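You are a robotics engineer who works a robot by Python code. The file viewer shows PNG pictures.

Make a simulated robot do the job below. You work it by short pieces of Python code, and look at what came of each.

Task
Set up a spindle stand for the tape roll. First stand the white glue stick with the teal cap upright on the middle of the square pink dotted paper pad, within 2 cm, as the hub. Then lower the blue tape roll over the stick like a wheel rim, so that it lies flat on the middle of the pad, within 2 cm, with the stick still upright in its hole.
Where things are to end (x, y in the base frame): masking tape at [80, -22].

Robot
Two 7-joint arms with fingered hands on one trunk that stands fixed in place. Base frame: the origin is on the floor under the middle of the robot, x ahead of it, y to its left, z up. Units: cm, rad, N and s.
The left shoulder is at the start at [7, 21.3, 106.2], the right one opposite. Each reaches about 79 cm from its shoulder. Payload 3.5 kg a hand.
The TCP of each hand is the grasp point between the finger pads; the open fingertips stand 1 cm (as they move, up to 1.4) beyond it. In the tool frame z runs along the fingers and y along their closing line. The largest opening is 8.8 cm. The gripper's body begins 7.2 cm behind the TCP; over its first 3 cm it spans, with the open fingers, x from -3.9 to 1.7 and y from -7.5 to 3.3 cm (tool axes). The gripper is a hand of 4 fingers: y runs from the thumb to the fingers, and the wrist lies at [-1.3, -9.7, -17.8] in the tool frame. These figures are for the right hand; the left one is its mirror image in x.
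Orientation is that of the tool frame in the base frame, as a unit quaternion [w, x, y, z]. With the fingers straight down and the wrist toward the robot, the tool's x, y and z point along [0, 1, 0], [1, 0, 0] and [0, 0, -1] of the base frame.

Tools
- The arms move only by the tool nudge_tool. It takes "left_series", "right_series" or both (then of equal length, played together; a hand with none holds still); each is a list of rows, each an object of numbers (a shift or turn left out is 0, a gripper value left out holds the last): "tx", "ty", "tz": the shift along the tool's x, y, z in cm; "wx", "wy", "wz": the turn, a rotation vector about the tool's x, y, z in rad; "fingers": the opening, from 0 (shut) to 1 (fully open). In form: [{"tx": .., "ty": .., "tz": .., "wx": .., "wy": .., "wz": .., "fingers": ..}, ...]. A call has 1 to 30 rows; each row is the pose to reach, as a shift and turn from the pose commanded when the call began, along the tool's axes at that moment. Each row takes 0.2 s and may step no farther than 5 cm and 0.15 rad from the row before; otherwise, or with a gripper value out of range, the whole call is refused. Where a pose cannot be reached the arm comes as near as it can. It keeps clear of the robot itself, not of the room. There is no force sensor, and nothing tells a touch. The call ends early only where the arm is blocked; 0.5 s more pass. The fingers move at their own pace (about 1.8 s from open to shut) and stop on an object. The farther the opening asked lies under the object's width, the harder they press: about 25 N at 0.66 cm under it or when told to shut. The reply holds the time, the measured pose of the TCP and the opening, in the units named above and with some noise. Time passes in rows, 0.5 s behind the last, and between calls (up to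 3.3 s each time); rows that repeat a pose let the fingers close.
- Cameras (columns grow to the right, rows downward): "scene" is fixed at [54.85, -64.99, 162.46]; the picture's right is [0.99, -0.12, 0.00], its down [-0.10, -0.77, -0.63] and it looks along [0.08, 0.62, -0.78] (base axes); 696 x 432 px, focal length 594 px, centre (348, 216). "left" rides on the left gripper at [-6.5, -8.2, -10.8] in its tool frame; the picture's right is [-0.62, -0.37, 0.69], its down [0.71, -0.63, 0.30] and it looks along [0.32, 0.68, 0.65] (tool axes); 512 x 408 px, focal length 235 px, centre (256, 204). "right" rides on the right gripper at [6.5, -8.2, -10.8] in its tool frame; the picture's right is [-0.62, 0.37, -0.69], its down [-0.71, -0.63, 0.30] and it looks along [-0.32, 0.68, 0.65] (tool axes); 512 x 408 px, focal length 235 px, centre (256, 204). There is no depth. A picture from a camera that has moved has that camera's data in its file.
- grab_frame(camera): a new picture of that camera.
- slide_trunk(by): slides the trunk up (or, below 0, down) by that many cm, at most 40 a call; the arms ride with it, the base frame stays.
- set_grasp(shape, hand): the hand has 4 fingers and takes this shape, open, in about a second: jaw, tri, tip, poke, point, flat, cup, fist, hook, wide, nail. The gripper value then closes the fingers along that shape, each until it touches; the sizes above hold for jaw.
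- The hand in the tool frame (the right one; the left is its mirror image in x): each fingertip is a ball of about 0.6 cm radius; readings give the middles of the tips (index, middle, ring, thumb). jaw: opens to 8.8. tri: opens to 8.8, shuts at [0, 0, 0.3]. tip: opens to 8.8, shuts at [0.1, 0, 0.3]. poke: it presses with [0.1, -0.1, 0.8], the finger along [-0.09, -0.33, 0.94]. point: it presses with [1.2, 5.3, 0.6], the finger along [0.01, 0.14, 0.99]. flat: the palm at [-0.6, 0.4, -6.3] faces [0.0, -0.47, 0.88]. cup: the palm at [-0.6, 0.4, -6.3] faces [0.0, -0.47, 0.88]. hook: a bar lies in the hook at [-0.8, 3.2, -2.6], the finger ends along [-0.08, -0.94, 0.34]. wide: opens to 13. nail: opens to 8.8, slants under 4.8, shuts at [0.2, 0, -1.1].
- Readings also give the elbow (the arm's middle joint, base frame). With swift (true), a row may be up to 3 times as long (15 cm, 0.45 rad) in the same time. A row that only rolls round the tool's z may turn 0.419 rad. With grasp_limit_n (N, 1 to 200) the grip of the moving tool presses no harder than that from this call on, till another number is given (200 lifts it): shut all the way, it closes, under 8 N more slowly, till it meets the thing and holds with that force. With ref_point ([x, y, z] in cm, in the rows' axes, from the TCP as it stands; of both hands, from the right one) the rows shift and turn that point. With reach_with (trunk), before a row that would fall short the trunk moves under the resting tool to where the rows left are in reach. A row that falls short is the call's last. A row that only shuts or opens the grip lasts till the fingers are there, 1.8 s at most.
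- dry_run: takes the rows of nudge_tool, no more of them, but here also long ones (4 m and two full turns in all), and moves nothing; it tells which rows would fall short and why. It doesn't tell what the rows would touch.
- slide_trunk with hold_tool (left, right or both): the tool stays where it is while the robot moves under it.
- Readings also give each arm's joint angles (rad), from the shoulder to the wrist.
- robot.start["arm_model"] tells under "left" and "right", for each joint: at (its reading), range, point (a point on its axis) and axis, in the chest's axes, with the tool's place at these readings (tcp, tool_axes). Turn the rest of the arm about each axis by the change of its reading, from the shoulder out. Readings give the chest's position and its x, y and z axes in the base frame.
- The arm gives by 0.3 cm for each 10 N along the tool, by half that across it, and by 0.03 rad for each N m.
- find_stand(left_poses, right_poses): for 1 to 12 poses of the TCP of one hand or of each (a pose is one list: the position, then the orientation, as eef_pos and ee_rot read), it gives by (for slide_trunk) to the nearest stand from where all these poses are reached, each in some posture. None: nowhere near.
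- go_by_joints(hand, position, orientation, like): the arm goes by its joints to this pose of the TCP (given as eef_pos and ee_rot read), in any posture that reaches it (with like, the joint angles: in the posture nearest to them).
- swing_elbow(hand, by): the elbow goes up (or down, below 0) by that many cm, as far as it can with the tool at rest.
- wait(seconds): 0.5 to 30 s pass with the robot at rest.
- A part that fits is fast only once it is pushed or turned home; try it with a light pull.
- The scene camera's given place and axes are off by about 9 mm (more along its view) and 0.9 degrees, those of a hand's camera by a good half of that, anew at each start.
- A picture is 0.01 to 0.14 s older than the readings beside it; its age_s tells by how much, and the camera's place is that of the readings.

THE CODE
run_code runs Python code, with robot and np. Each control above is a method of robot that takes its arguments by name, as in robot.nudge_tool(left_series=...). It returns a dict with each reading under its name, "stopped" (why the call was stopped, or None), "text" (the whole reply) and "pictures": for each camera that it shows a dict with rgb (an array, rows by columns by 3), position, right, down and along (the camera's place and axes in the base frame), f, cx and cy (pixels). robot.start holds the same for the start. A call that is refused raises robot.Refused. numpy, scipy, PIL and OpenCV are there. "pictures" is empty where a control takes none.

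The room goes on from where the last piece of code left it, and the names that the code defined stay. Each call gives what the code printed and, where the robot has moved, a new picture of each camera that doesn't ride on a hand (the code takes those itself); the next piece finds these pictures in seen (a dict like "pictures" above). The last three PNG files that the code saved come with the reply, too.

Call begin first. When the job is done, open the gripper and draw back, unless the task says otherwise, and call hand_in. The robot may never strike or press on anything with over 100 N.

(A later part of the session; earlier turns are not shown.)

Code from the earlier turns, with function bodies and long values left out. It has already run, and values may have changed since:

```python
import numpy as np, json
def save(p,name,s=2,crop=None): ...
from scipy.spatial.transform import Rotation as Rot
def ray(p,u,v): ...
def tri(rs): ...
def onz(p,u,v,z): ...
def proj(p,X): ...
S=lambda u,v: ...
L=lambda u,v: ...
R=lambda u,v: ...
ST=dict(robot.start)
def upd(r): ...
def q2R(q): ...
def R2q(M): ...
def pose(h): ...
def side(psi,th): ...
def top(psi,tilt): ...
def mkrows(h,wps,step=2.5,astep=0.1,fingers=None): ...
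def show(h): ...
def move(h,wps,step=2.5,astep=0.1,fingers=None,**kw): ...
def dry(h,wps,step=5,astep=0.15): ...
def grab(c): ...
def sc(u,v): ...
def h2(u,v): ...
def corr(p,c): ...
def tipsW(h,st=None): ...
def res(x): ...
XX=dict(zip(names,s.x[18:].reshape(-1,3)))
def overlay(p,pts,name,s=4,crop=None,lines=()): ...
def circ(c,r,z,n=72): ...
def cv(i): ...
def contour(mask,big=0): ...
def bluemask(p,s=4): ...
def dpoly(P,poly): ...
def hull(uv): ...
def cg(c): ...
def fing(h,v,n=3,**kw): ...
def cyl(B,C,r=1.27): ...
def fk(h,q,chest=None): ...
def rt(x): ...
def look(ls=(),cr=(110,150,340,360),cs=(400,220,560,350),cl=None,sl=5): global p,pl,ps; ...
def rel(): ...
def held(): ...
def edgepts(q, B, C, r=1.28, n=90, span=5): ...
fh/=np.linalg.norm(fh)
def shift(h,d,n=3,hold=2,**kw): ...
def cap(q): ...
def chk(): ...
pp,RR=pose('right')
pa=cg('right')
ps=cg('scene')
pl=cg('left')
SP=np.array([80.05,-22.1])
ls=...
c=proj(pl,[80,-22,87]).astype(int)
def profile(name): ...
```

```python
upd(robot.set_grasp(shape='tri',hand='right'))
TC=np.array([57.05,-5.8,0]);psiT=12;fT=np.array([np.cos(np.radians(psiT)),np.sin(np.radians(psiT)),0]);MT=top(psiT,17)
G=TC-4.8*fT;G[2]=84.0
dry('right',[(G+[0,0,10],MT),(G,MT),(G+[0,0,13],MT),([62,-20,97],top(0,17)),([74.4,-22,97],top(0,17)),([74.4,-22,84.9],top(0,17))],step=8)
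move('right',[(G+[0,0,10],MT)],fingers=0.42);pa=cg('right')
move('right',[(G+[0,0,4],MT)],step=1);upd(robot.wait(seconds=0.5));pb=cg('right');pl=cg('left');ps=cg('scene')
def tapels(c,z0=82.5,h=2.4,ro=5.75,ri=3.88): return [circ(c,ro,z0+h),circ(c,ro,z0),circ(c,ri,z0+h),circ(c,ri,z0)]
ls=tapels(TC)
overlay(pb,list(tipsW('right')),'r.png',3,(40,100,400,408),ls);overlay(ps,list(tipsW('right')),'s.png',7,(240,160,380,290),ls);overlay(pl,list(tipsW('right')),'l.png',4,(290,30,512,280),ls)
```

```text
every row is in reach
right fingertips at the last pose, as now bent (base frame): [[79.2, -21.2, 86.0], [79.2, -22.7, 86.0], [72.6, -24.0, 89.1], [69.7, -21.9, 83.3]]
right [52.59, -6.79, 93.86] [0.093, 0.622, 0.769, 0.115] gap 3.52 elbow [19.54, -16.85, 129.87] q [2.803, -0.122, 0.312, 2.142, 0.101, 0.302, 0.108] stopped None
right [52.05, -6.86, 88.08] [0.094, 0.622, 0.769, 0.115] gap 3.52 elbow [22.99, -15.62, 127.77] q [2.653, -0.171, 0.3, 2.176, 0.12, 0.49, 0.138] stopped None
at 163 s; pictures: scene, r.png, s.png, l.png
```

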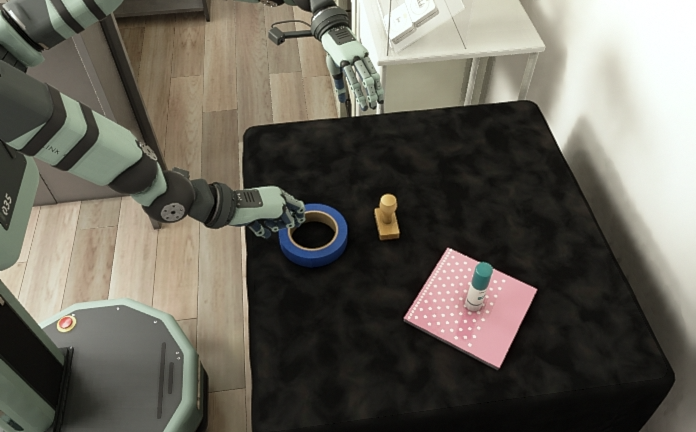

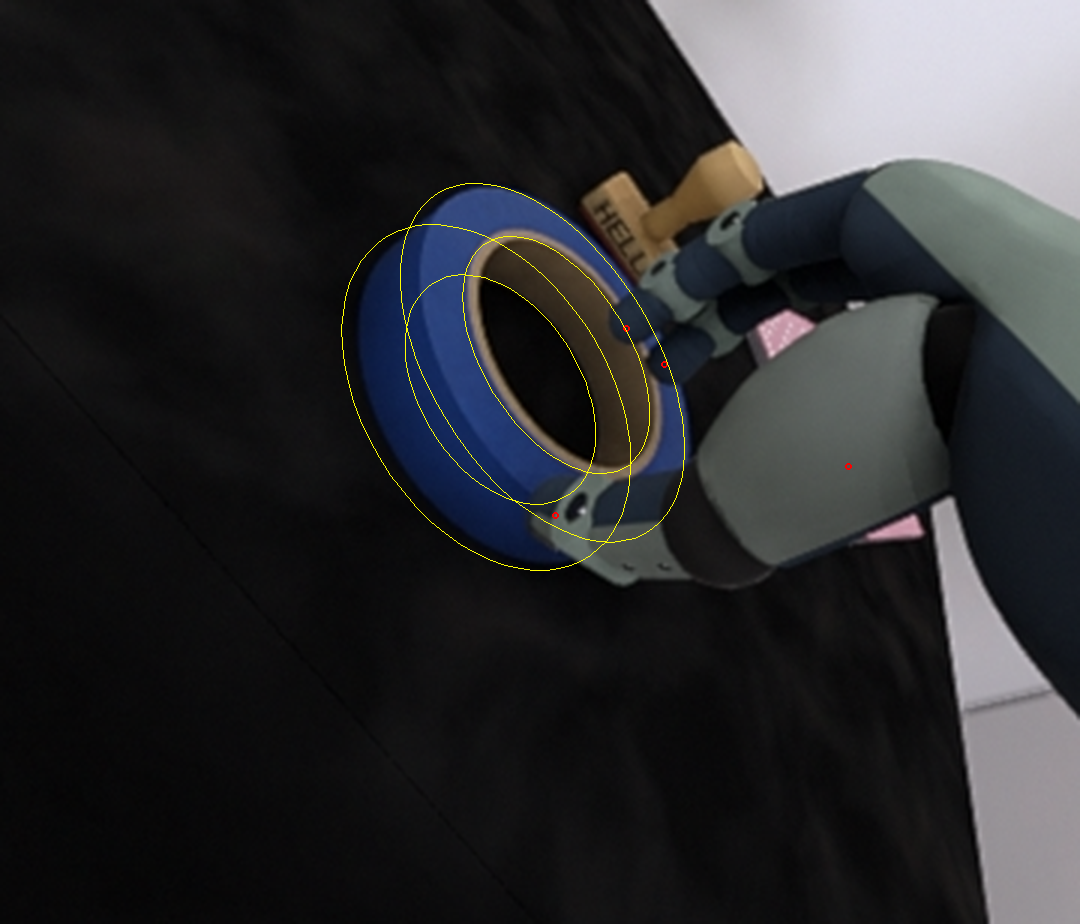

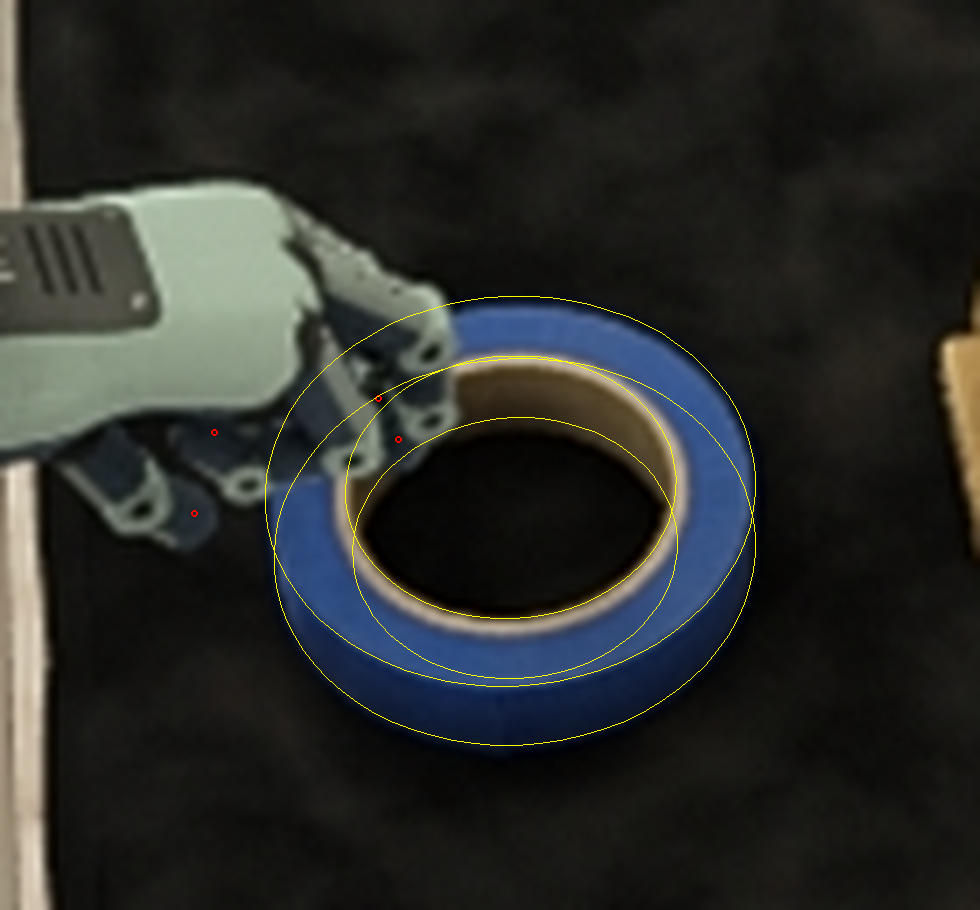

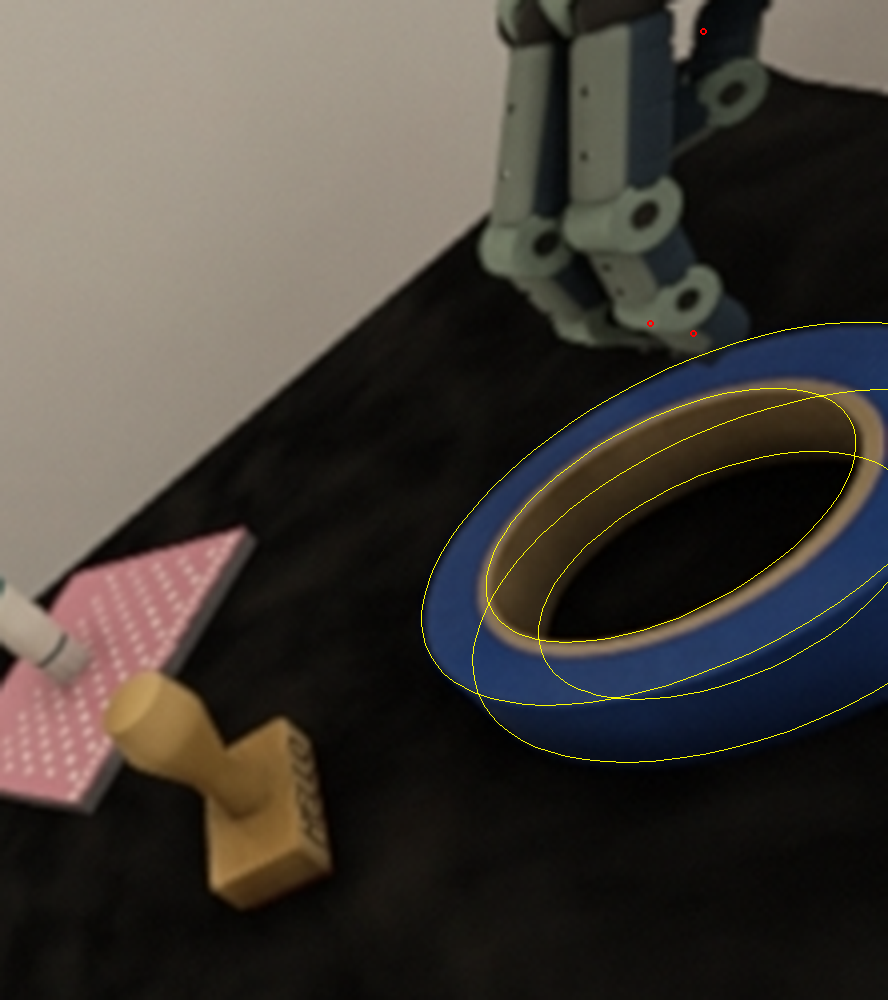

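```python
TC=np.array([57.1,-6.1,0]);G=TC-4.72*fT;G[2]=84.3
move('right',[(G+[0,0,2.5],MT)],step=0.6)
upd(robot.wait(seconds=0.5))
pp,RR=pose('right');shift('right',G-pp+[0,0,0.1],8)
latT=np.array([-fT[1],fT[0],0])
def relT(c=None):
    c=TC if c is None else c;T=tipsW('right');print('tips radius,lat,z\n',np.c_[np.linalg.norm((T-c)[:,:2],axis=1),(T-c)@latT,T[:,2]])
relT()
ls=tapels(TC,ro=5.65,ri=3.85)
look(ls,cr=(120,100,380,370),cs=(240,170,380,300),cl=(330,30,512,250),sl=4)
```

```text
right [52.47, -6.96, 86.71] [0.09, 0.623, 0.769, 0.112] gap 3.52 elbow [23.95, -15.51, 127.17] q [2.602, -0.173, 0.286, 2.154, 0.115, 0.508, 0.127] stopped None
right [52.55, -7.14, 84.4] [0.09, 0.623, 0.769, 0.112] gap 3.52 elbow [25.75, -15.19, 125.28] q [2.527, -0.185, 0.271, 2.143, 0.117, 0.572, 0.127] stopped None
tips radius,lat,z
 [[ 2.386  0.608 84.746]
 [ 2.368 -0.752 84.815]
 [ 6.833 -2.206 88.672]
 [ 6.976 -0.13  83.423]]
at 166 s; pictures: scene, r.png, s.png, l.png
```

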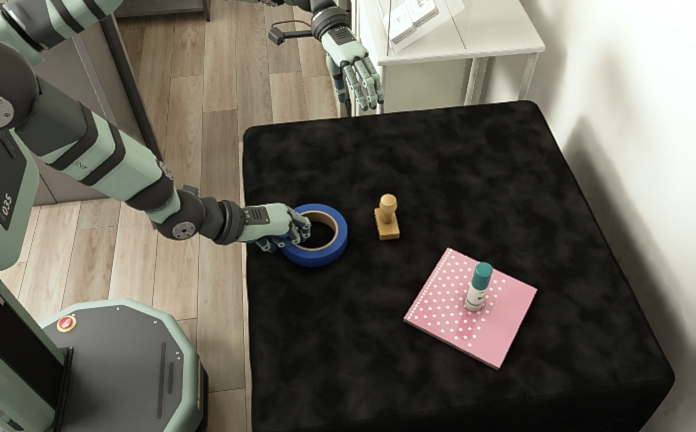

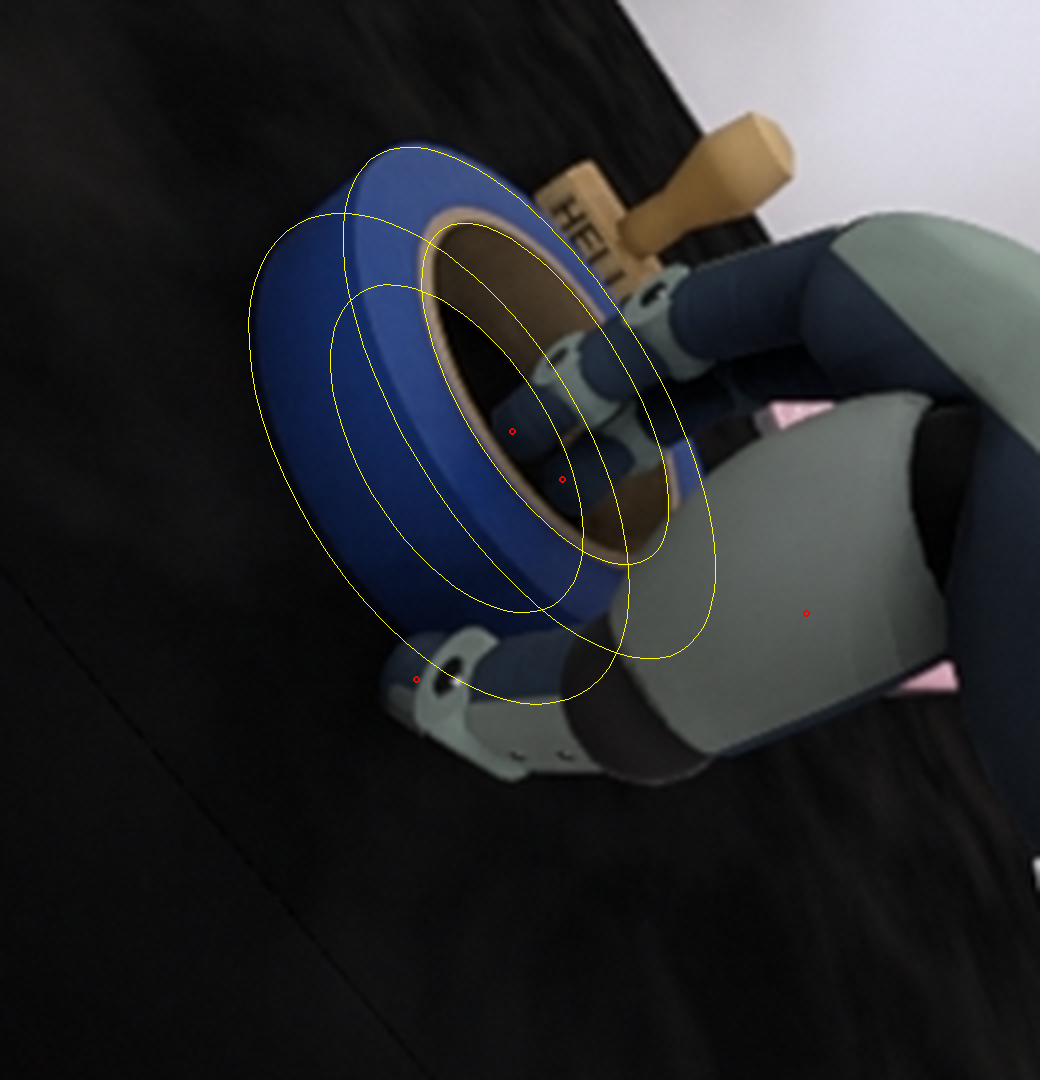

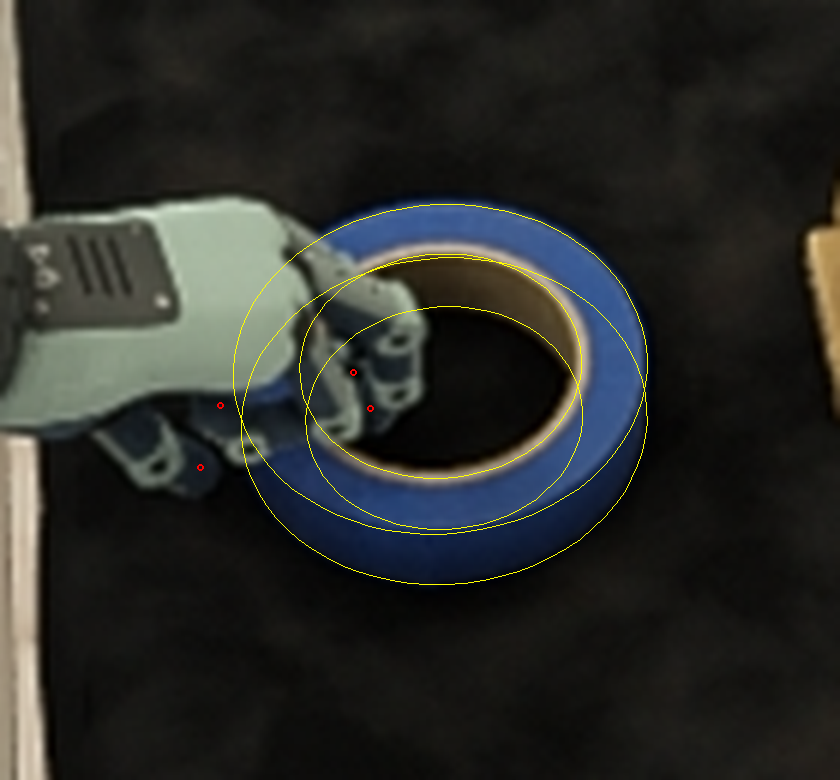

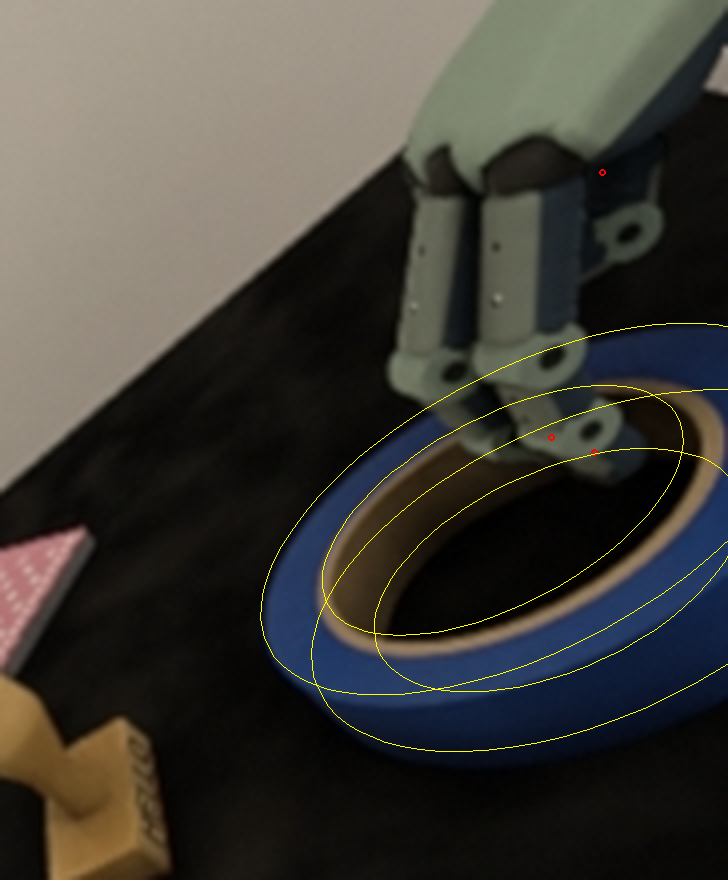

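```python
fing('right',0.31,3)
shift('right',[0,0,-0.36],3);relT()
fing('right',0.0,6,grasp_limit_n=7);relT()
fing('right',0.0,4,grasp_limit_n=15);relT()
pp,RR=pose('right');PT=(pp.copy(),RR.copy());pgrasp=cg('right')
def tapeheld():
    pp,RR=pose('right');return [pp+(l-PT[0])@PT[1]@RR.T for l in tapels(TC,ro=5.65,ri=3.85,h=2.45)]
overlay(pgrasp,list(tipsW('right')),'g.png',4,(120,100,380,370),tapeheld())
shift('right',[0,0,1.5],6);print(ST['right_fingertips'])
p=cg('right');overlay(p,list(tipsW('right')),'r.png',4,(120,100,380,370),tapeheld())
pl=cg('left');overlay(pl,list(tipsW('right')),'l.png',4,(330,30,512,250),tapeheld())
```

```text
right [52.55, -7.13, 84.41] [0.09, 0.623, 0.769, 0.112] gap 2.78 elbow [25.98, -15.26, 125.01] q [2.529, -0.185, 0.272, 2.143, 0.117, 0.572, 0.127] stopped None
[[0.69, 1.94, 0.28], [-0.73, 1.89, 0.26], [-2.13, -0.51, -4.61], [0.04, -1.85, 0.2]]
right [52.69, -7.16, 83.99] [0.09, 0.623, 0.769, 0.112] gap 2.8 elbow [26.05, -14.98, 125.11] q [2.513, -0.187, 0.269, 2.138, 0.119, 0.581, 0.126] stopped None
tips radius,lat,z
 [[ 2.595  0.549 84.323]
 [ 2.782 -0.851 84.277]
 [ 6.724 -2.254 88.262]
 [ 6.421 -0.199 83.275]]
right [52.69, -7.12, 84.01] [0.09, 0.623, 0.769, 0.112] gap 1.41 elbow [26.05, -14.98, 125.11] q [2.513, -0.187, 0.269, 2.138, 0.117, 0.579, 0.126] stopped None
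[[0.68, 1.3, 0.3], [-0.86, 1.23, 0.42], [-2.06, -0.54, -5.46], [0.02, -1.43, 0.19]]
tips radius,lat,z
 [[ 3.25   0.599 84.093]
 [ 3.362 -0.941 83.956]
 [ 6.937 -2.146 89.089]
 [ 5.843 -0.06  83.421]]
right [52.69, -7.14, 83.99] [0.09, 0.623, 0.769, 0.111] gap 1.33 elbow [26.05, -14.98, 125.11] q [2.513, -0.187, 0.269, 2.136, 0.117, 0.578, 0.126] stopped None
[[0.61, 1.2, 0.29], [-0.73, 1.21, 0.37], [-2.09, -0.34, -5.49], [0.01, -1.28, 0.19]]
tips radius,lat,z
 [[ 3.336  0.509 84.051]
 [ 3.369 -0.831 83.977]
 [ 6.773 -2.189 89.16 ]
 [ 5.705 -0.09  83.446]]
right [52.57, -7.2, 85.47] [0.09, 0.623, 0.769, 0.111] gap 1.33 elbow [24.85, -15.08, 126.08] q [2.562, -0.176, 0.278, 2.147, 0.115, 0.539, 0.122] stopped None
[[0.61, 1.2, 0.29], [-0.73, 1.21, 0.37], [-2.09, -0.34, -5.49], [0.01, -1.28, 0.19]]
at 173 s; pictures: scene, g.png, r.png, l.png
```

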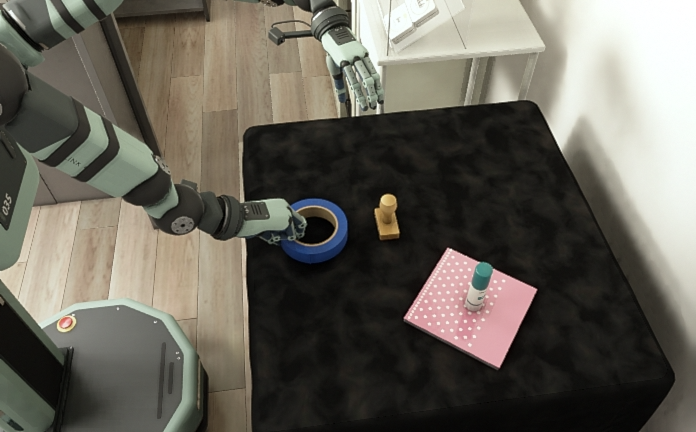

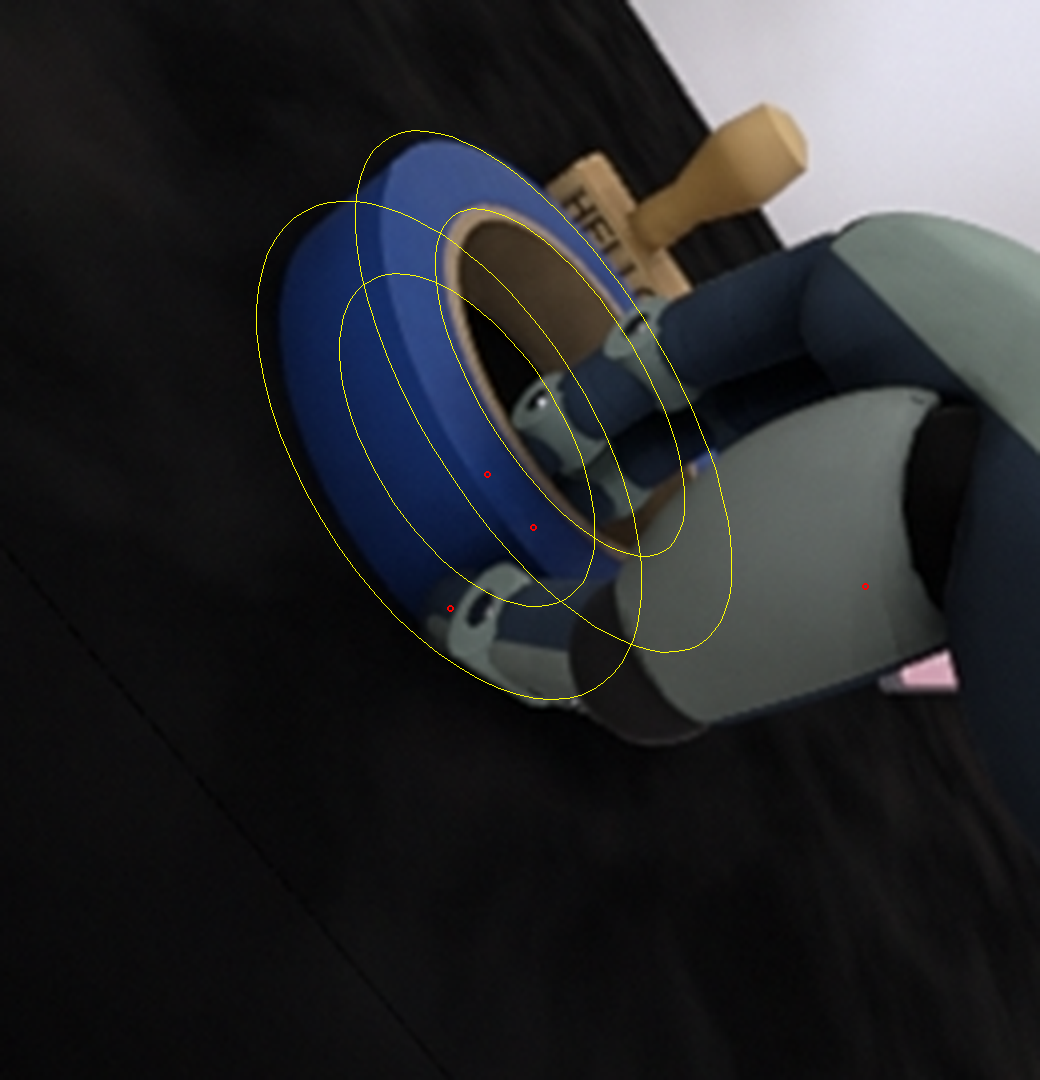

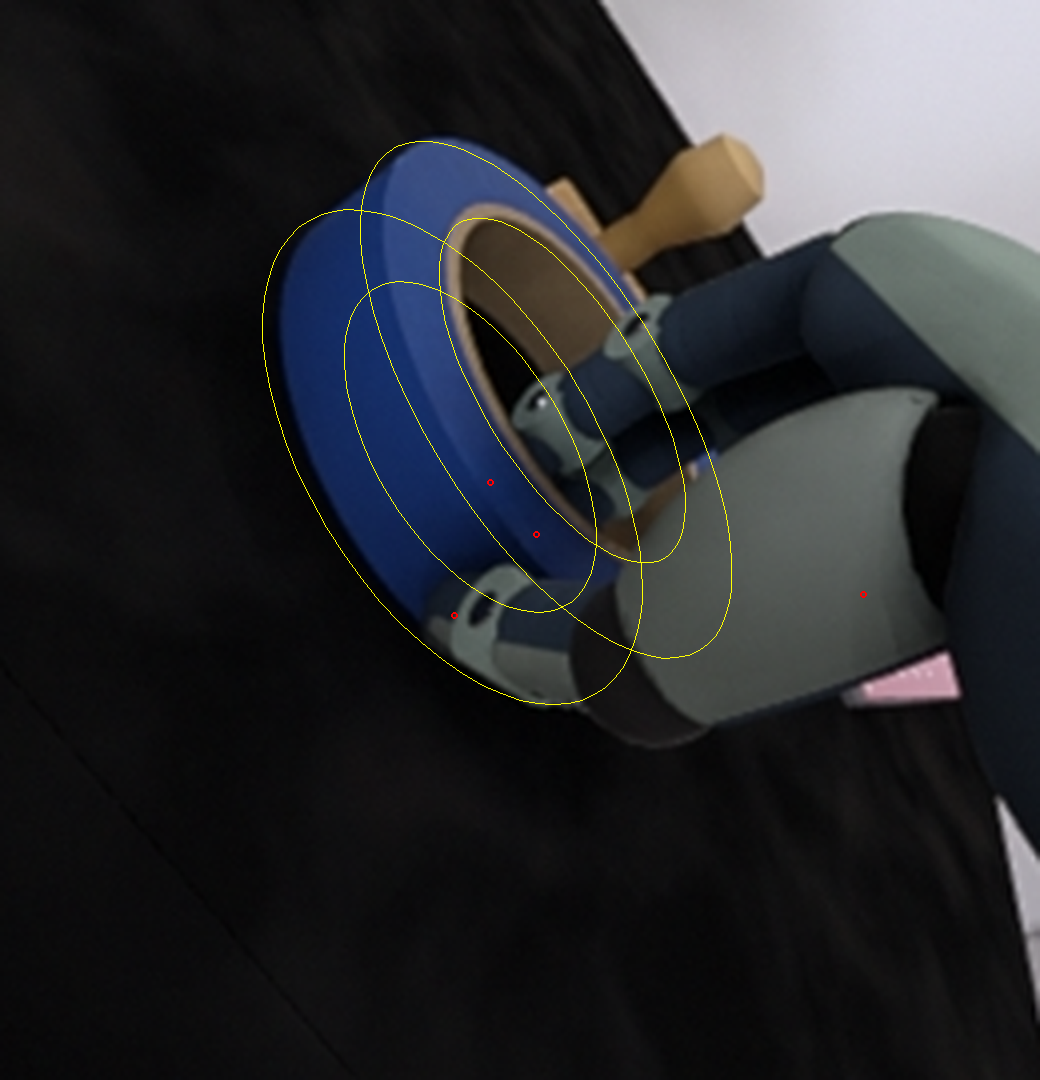

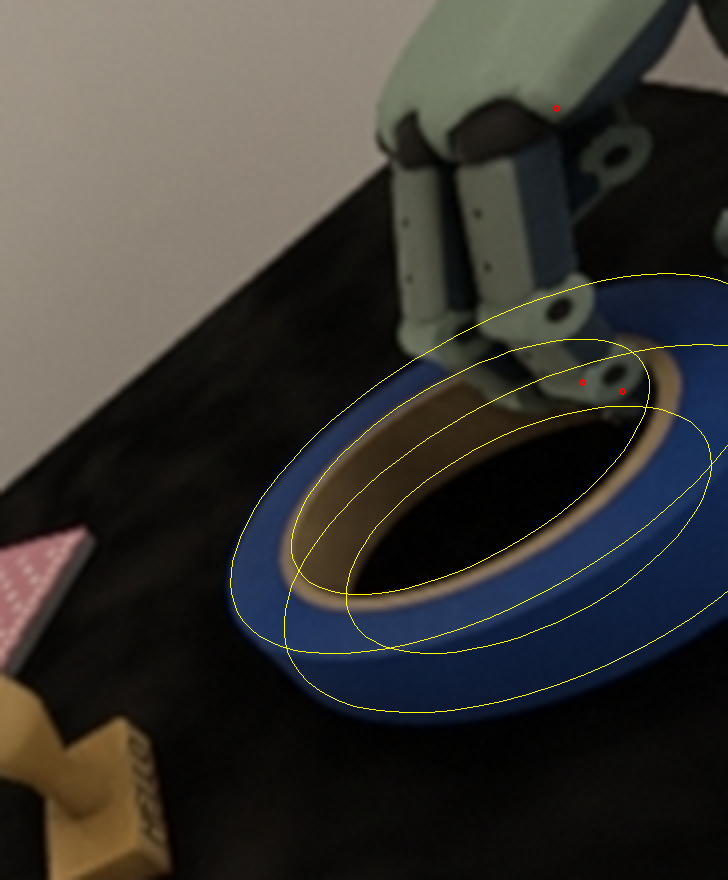

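```python
def blue(q):
    b=bluemask(q,1)>35;b[:100]=0;b[:,270:]=0;b[:,:150]=0;v,u=np.nonzero(b);return u.mean().round(2),v.mean().round(2),len(u),v.min(),u.min()
print(blue(pgrasp),blue(p))
upd(robot.wait(seconds=6));print(blue(grab('right')),ST['right_finger_gap'],ST['right_fingertips'])
if ST['right_finger_gap']>1:
    pp,RR=pose('right');M3=Rot.from_euler('z',-psiT,degrees=True).as_matrix()@RR
    move('right',[(pp+[0,0,4],RR),([54,-14,92],RR),([58,-22,96.3],M3)],step=1.0)
    move('left',[([68,8,101],top(-62,25))])
    print(blue(grab('right')),ST['right_finger_gap'],ST['right_fingertips'])
look(tapeheld(),cr=(120,100,380,370),cs=(270,190,430,330),sl=5)
```

```text
(np.float64(222.97), np.float64(192.49), 4725, np.int64(135), np.int64(191)) (np.float64(222.52), np.float64(193.34), 4912, np.int64(134), np.int64(190))
(np.float64(221.44), np.float64(192.96), 5218, np.int64(132), np.int64(188)) 1.3 [[0.72, 1.27, 0.33], [-0.73, 1.23, 0.3], [-2.09, -0.34, -5.49], [0.01, -1.28, 0.19]]
right [57.95, -22.02, 96.43] [0.104, 0.701, 0.698, 0.105] gap 1.3 elbow [20.5, -24.26, 130.04] q [2.77, 0.101, 0.009, 1.99, 0.037, 0.166, -0.087] stopped None
left [67.7, 8.06, 100.93] [0.211, 0.947, 0.236, 0.054] gap 8.75 elbow [32.35, 30.78, 115.2] q [2.084, 0.387, 0.714, 0.969, -0.26, -0.761, -0.981] stopped None
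(np.float64(222.88), np.float64(195.03), 5165, np.int64(133), np.int64(189)) 1.22 [[0.68, 1.18, 0.31], [-0.75, 1.16, 0.28], [-2.09, -0.34, -5.49], [0.01, -1.28, 0.19]]
at 186 s; pictures: scene, r.png, s.png, l.png
```

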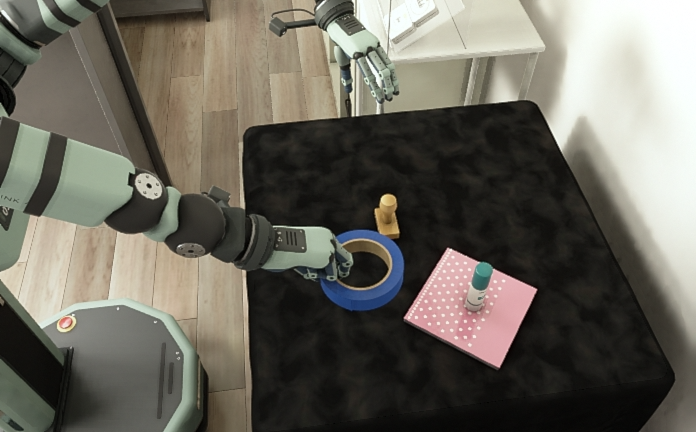

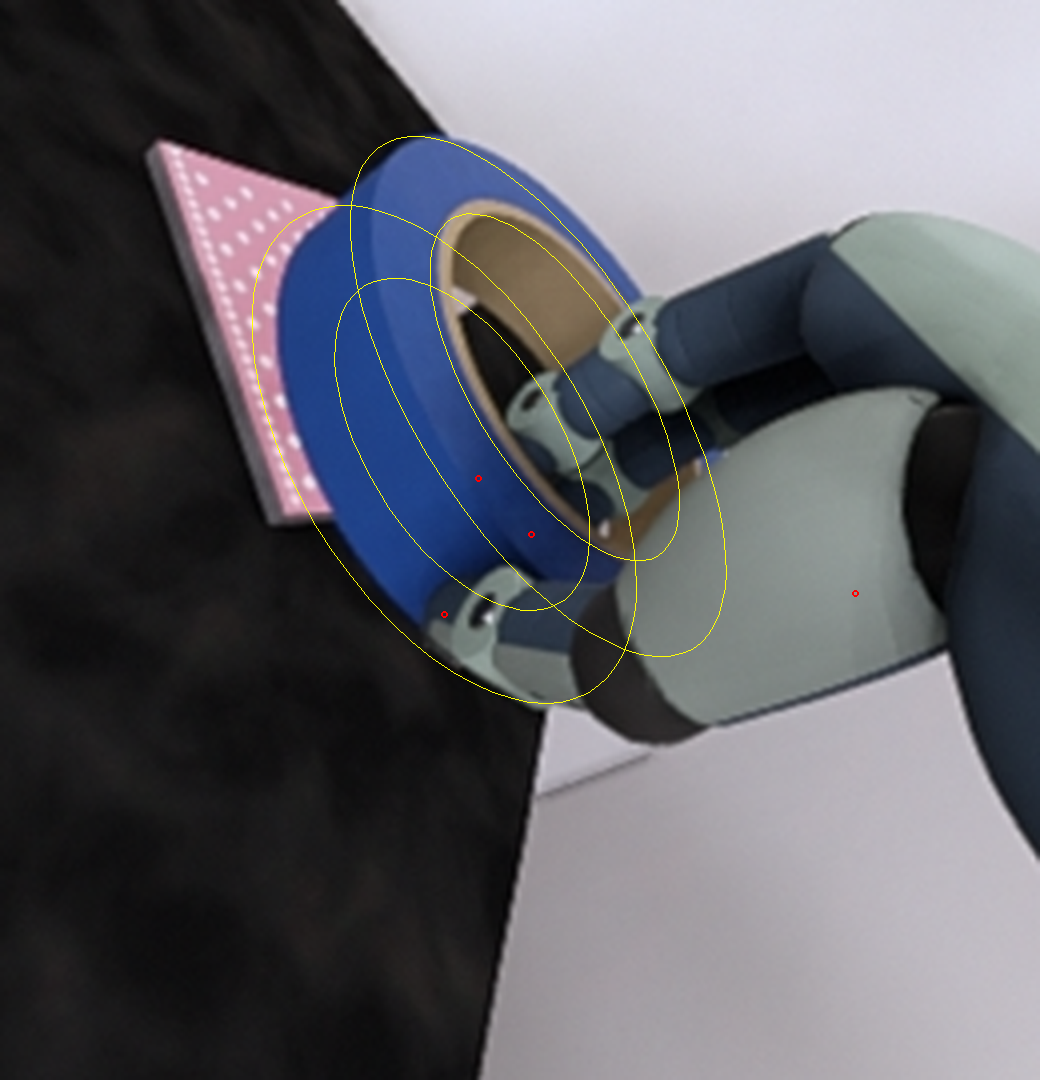

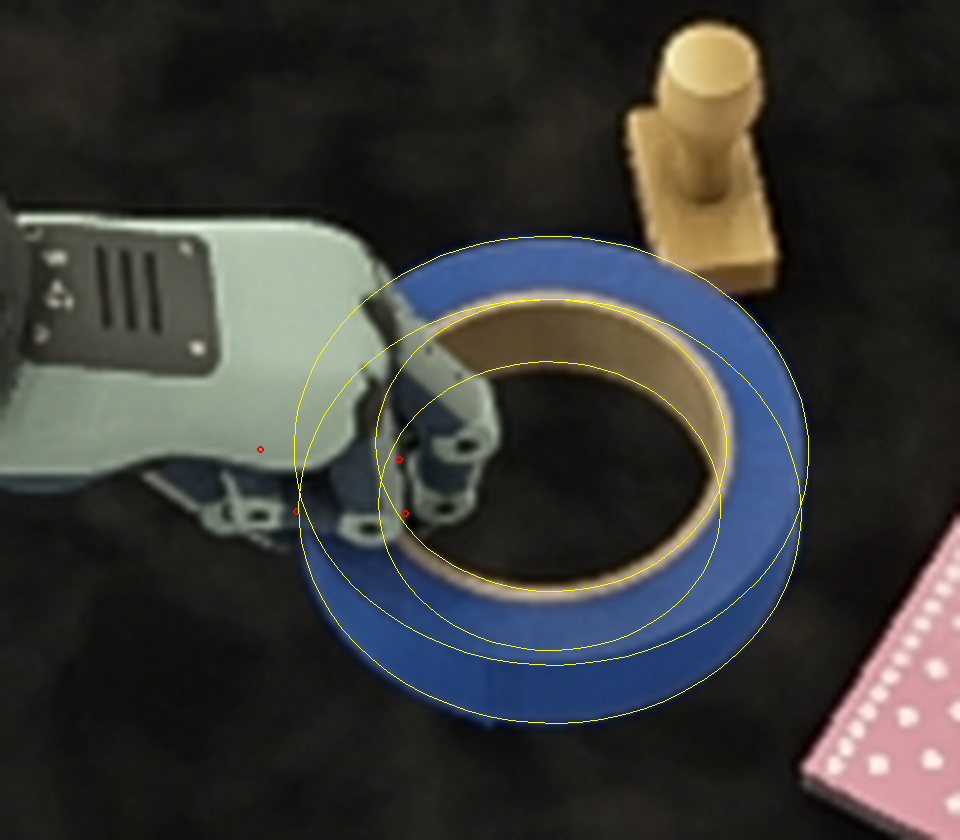

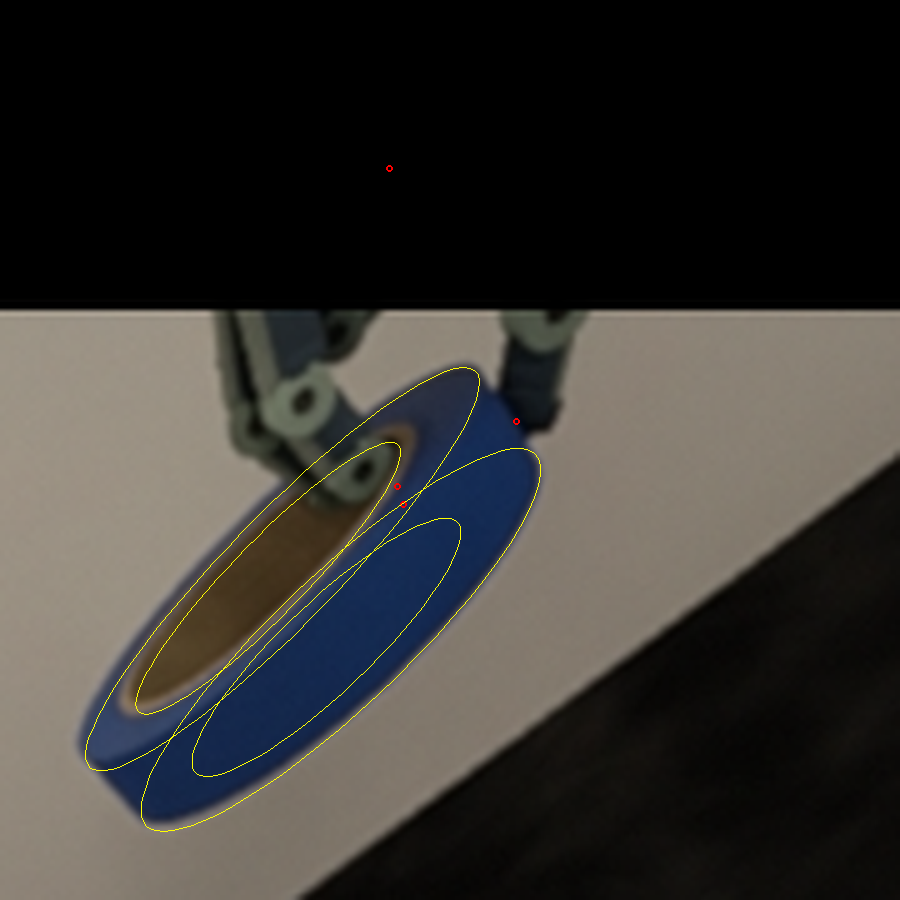

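```python
def tapec():
    pp,RR=pose('right');return pp+RR@PT[1].T@(np.array([TC[0],TC[1],82.5])-PT[0])
pp,RR=pose('right');off=tapec()-pp;print(off)
SP=np.array([80.0,-22.1]);tg=np.array([SP[0]-1.2,SP[1],95.0])-off
move('right',[(tg-[1,0,0],M3),(tg,M3)],step=0.9);upd(robot.wait(seconds=0.5))
print(tapec(),blue(grab('right')),ST['right_finger_gap'])
sls=[circ(SP,1.3,83.45),circ(SP,1.3,92.9)]
look(tapeheld()+sls,cr=(120,100,380,370),cs=(400,210,560,370),sl=6)
```

```text
[ 4.544  0.1   -1.445]
right [74.37, -22.16, 96.5] [0.099, 0.701, 0.699, 0.101] gap 1.21 elbow [31.55, -23.28, 119.81] q [2.267, 0.068, 0.04, 1.107, 0.024, -0.225, -0.079] stopped None
[ 78.878 -22.056  94.993] (np.float64(221.92), np.float64(195.07), 5267, np.int64(134), np.int64(188)) 1.21
at 191 s; pictures: scene, r.png, s.png, l.png
```

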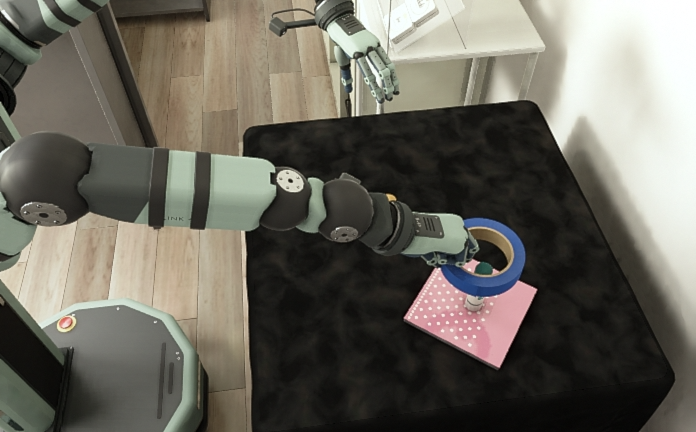

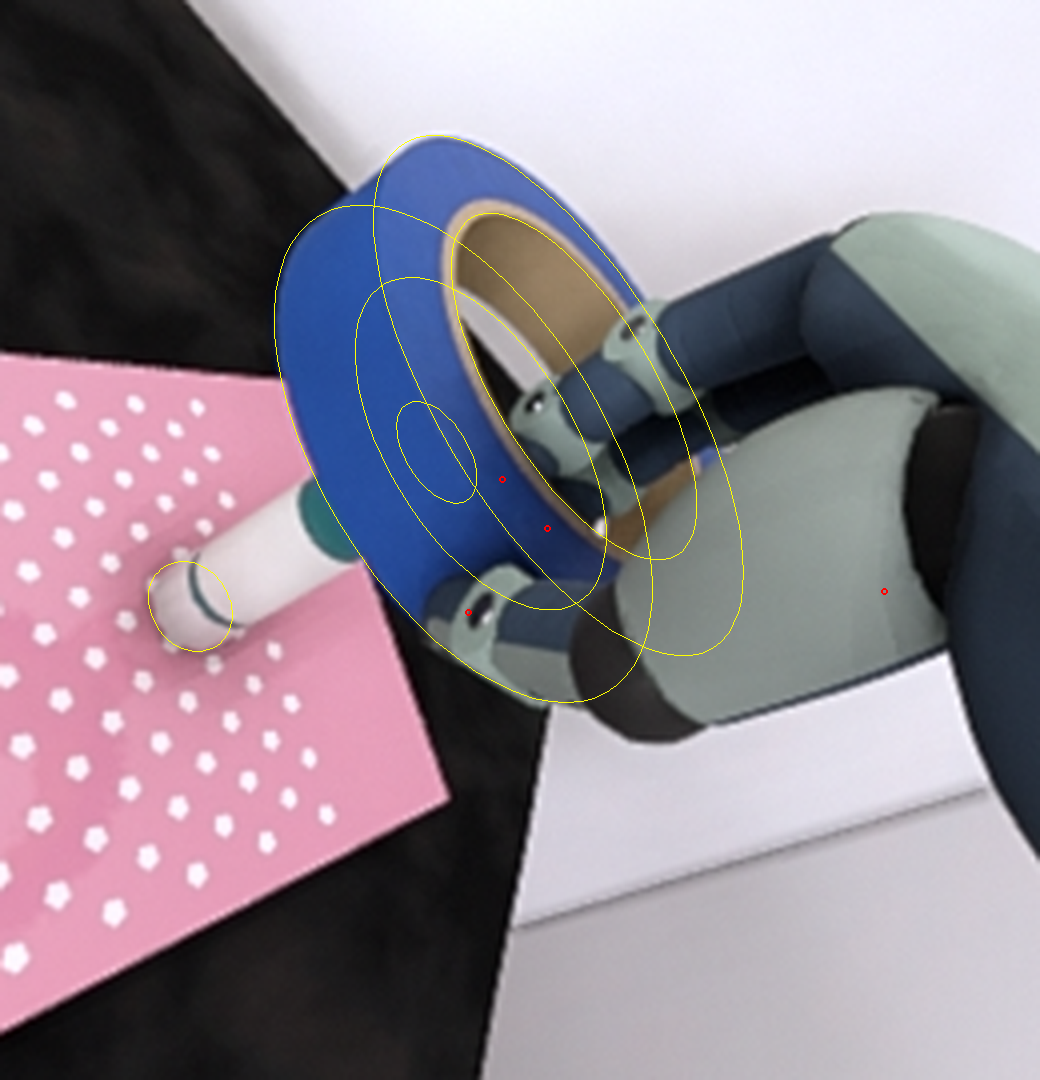

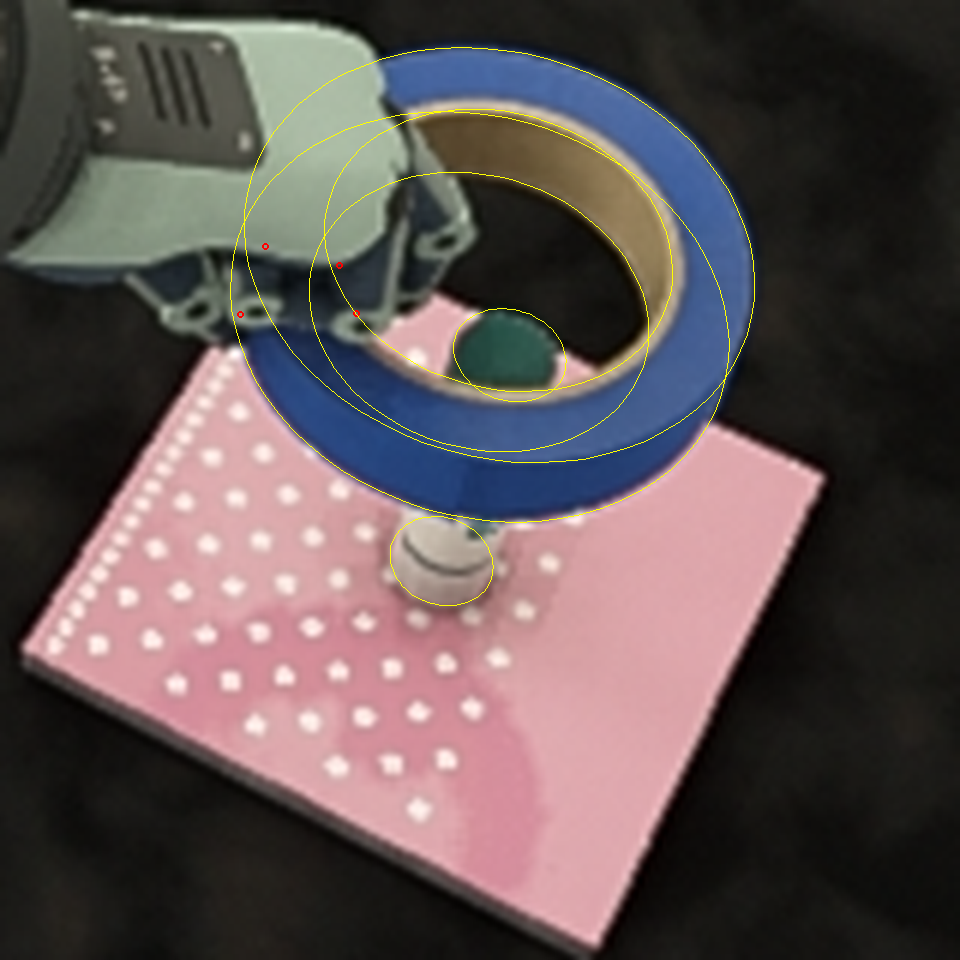

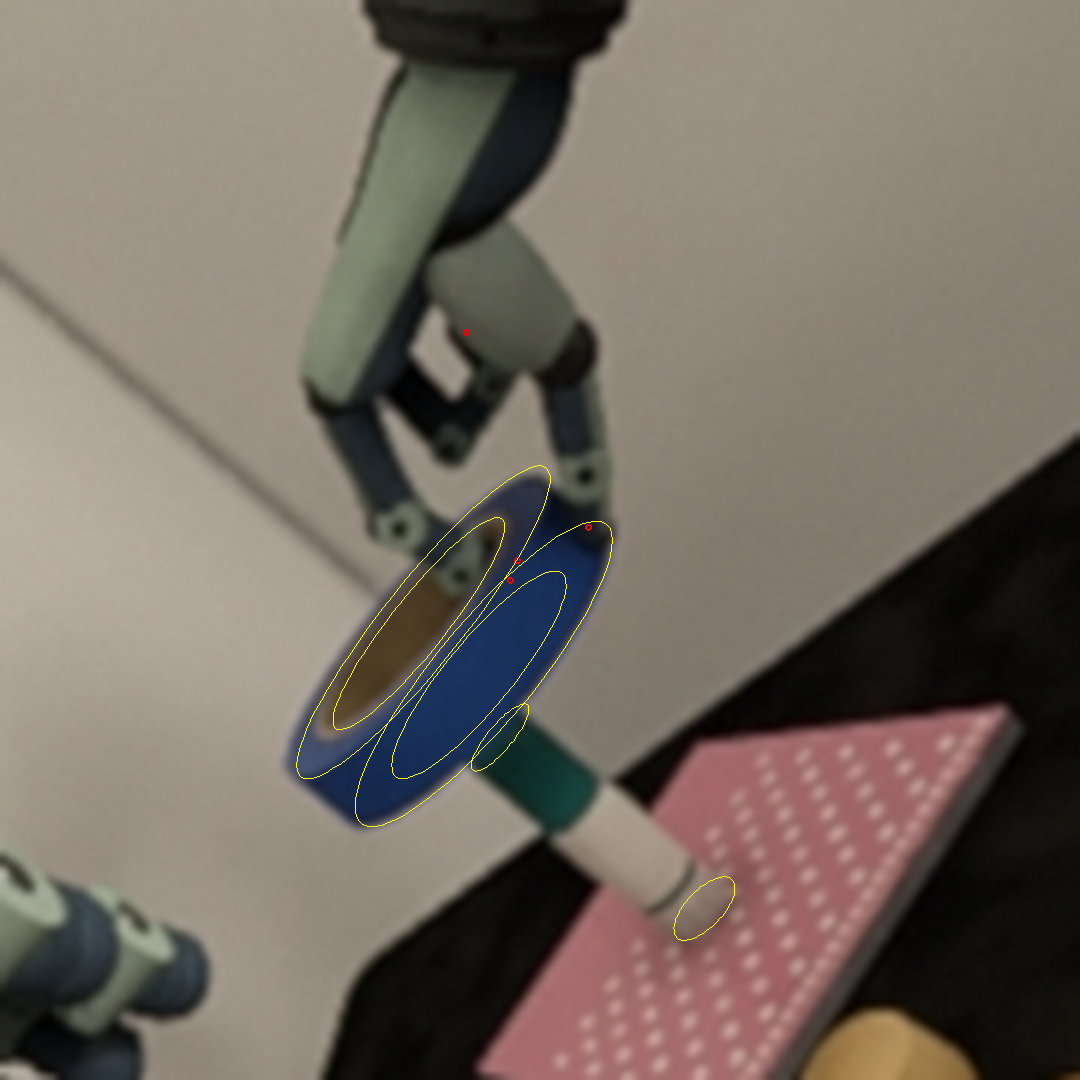

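```python
shift('right',[-0.2,-0.05,0],2,hold=0)
shift('right',[0,0,-4.7],12)
print(tapec(),ST['right_finger_gap'])
look(sls,cr=(120,100,380,370),cs=(400,210,560,370),sl=6)
```

```text
right [74.07, -22.25, 96.17] [0.1, 0.701, 0.699, 0.101] gap 1.21 elbow [31.31, -23.09, 120.11] q [2.278, 0.072, 0.04, 1.131, 0.024, -0.209, -0.08] stopped None
right [74.09, -22.13, 91.62] [0.1, 0.701, 0.699, 0.101] gap 1.24 elbow [32.16, -23.18, 118.64] q [2.208, 0.07, 0.04, 1.168, 0.019, -0.105, -0.079] stopped None
[ 78.618 -22.036  90.123] 1.24
at 194 s; pictures: scene, r.png, s.png, l.png
```

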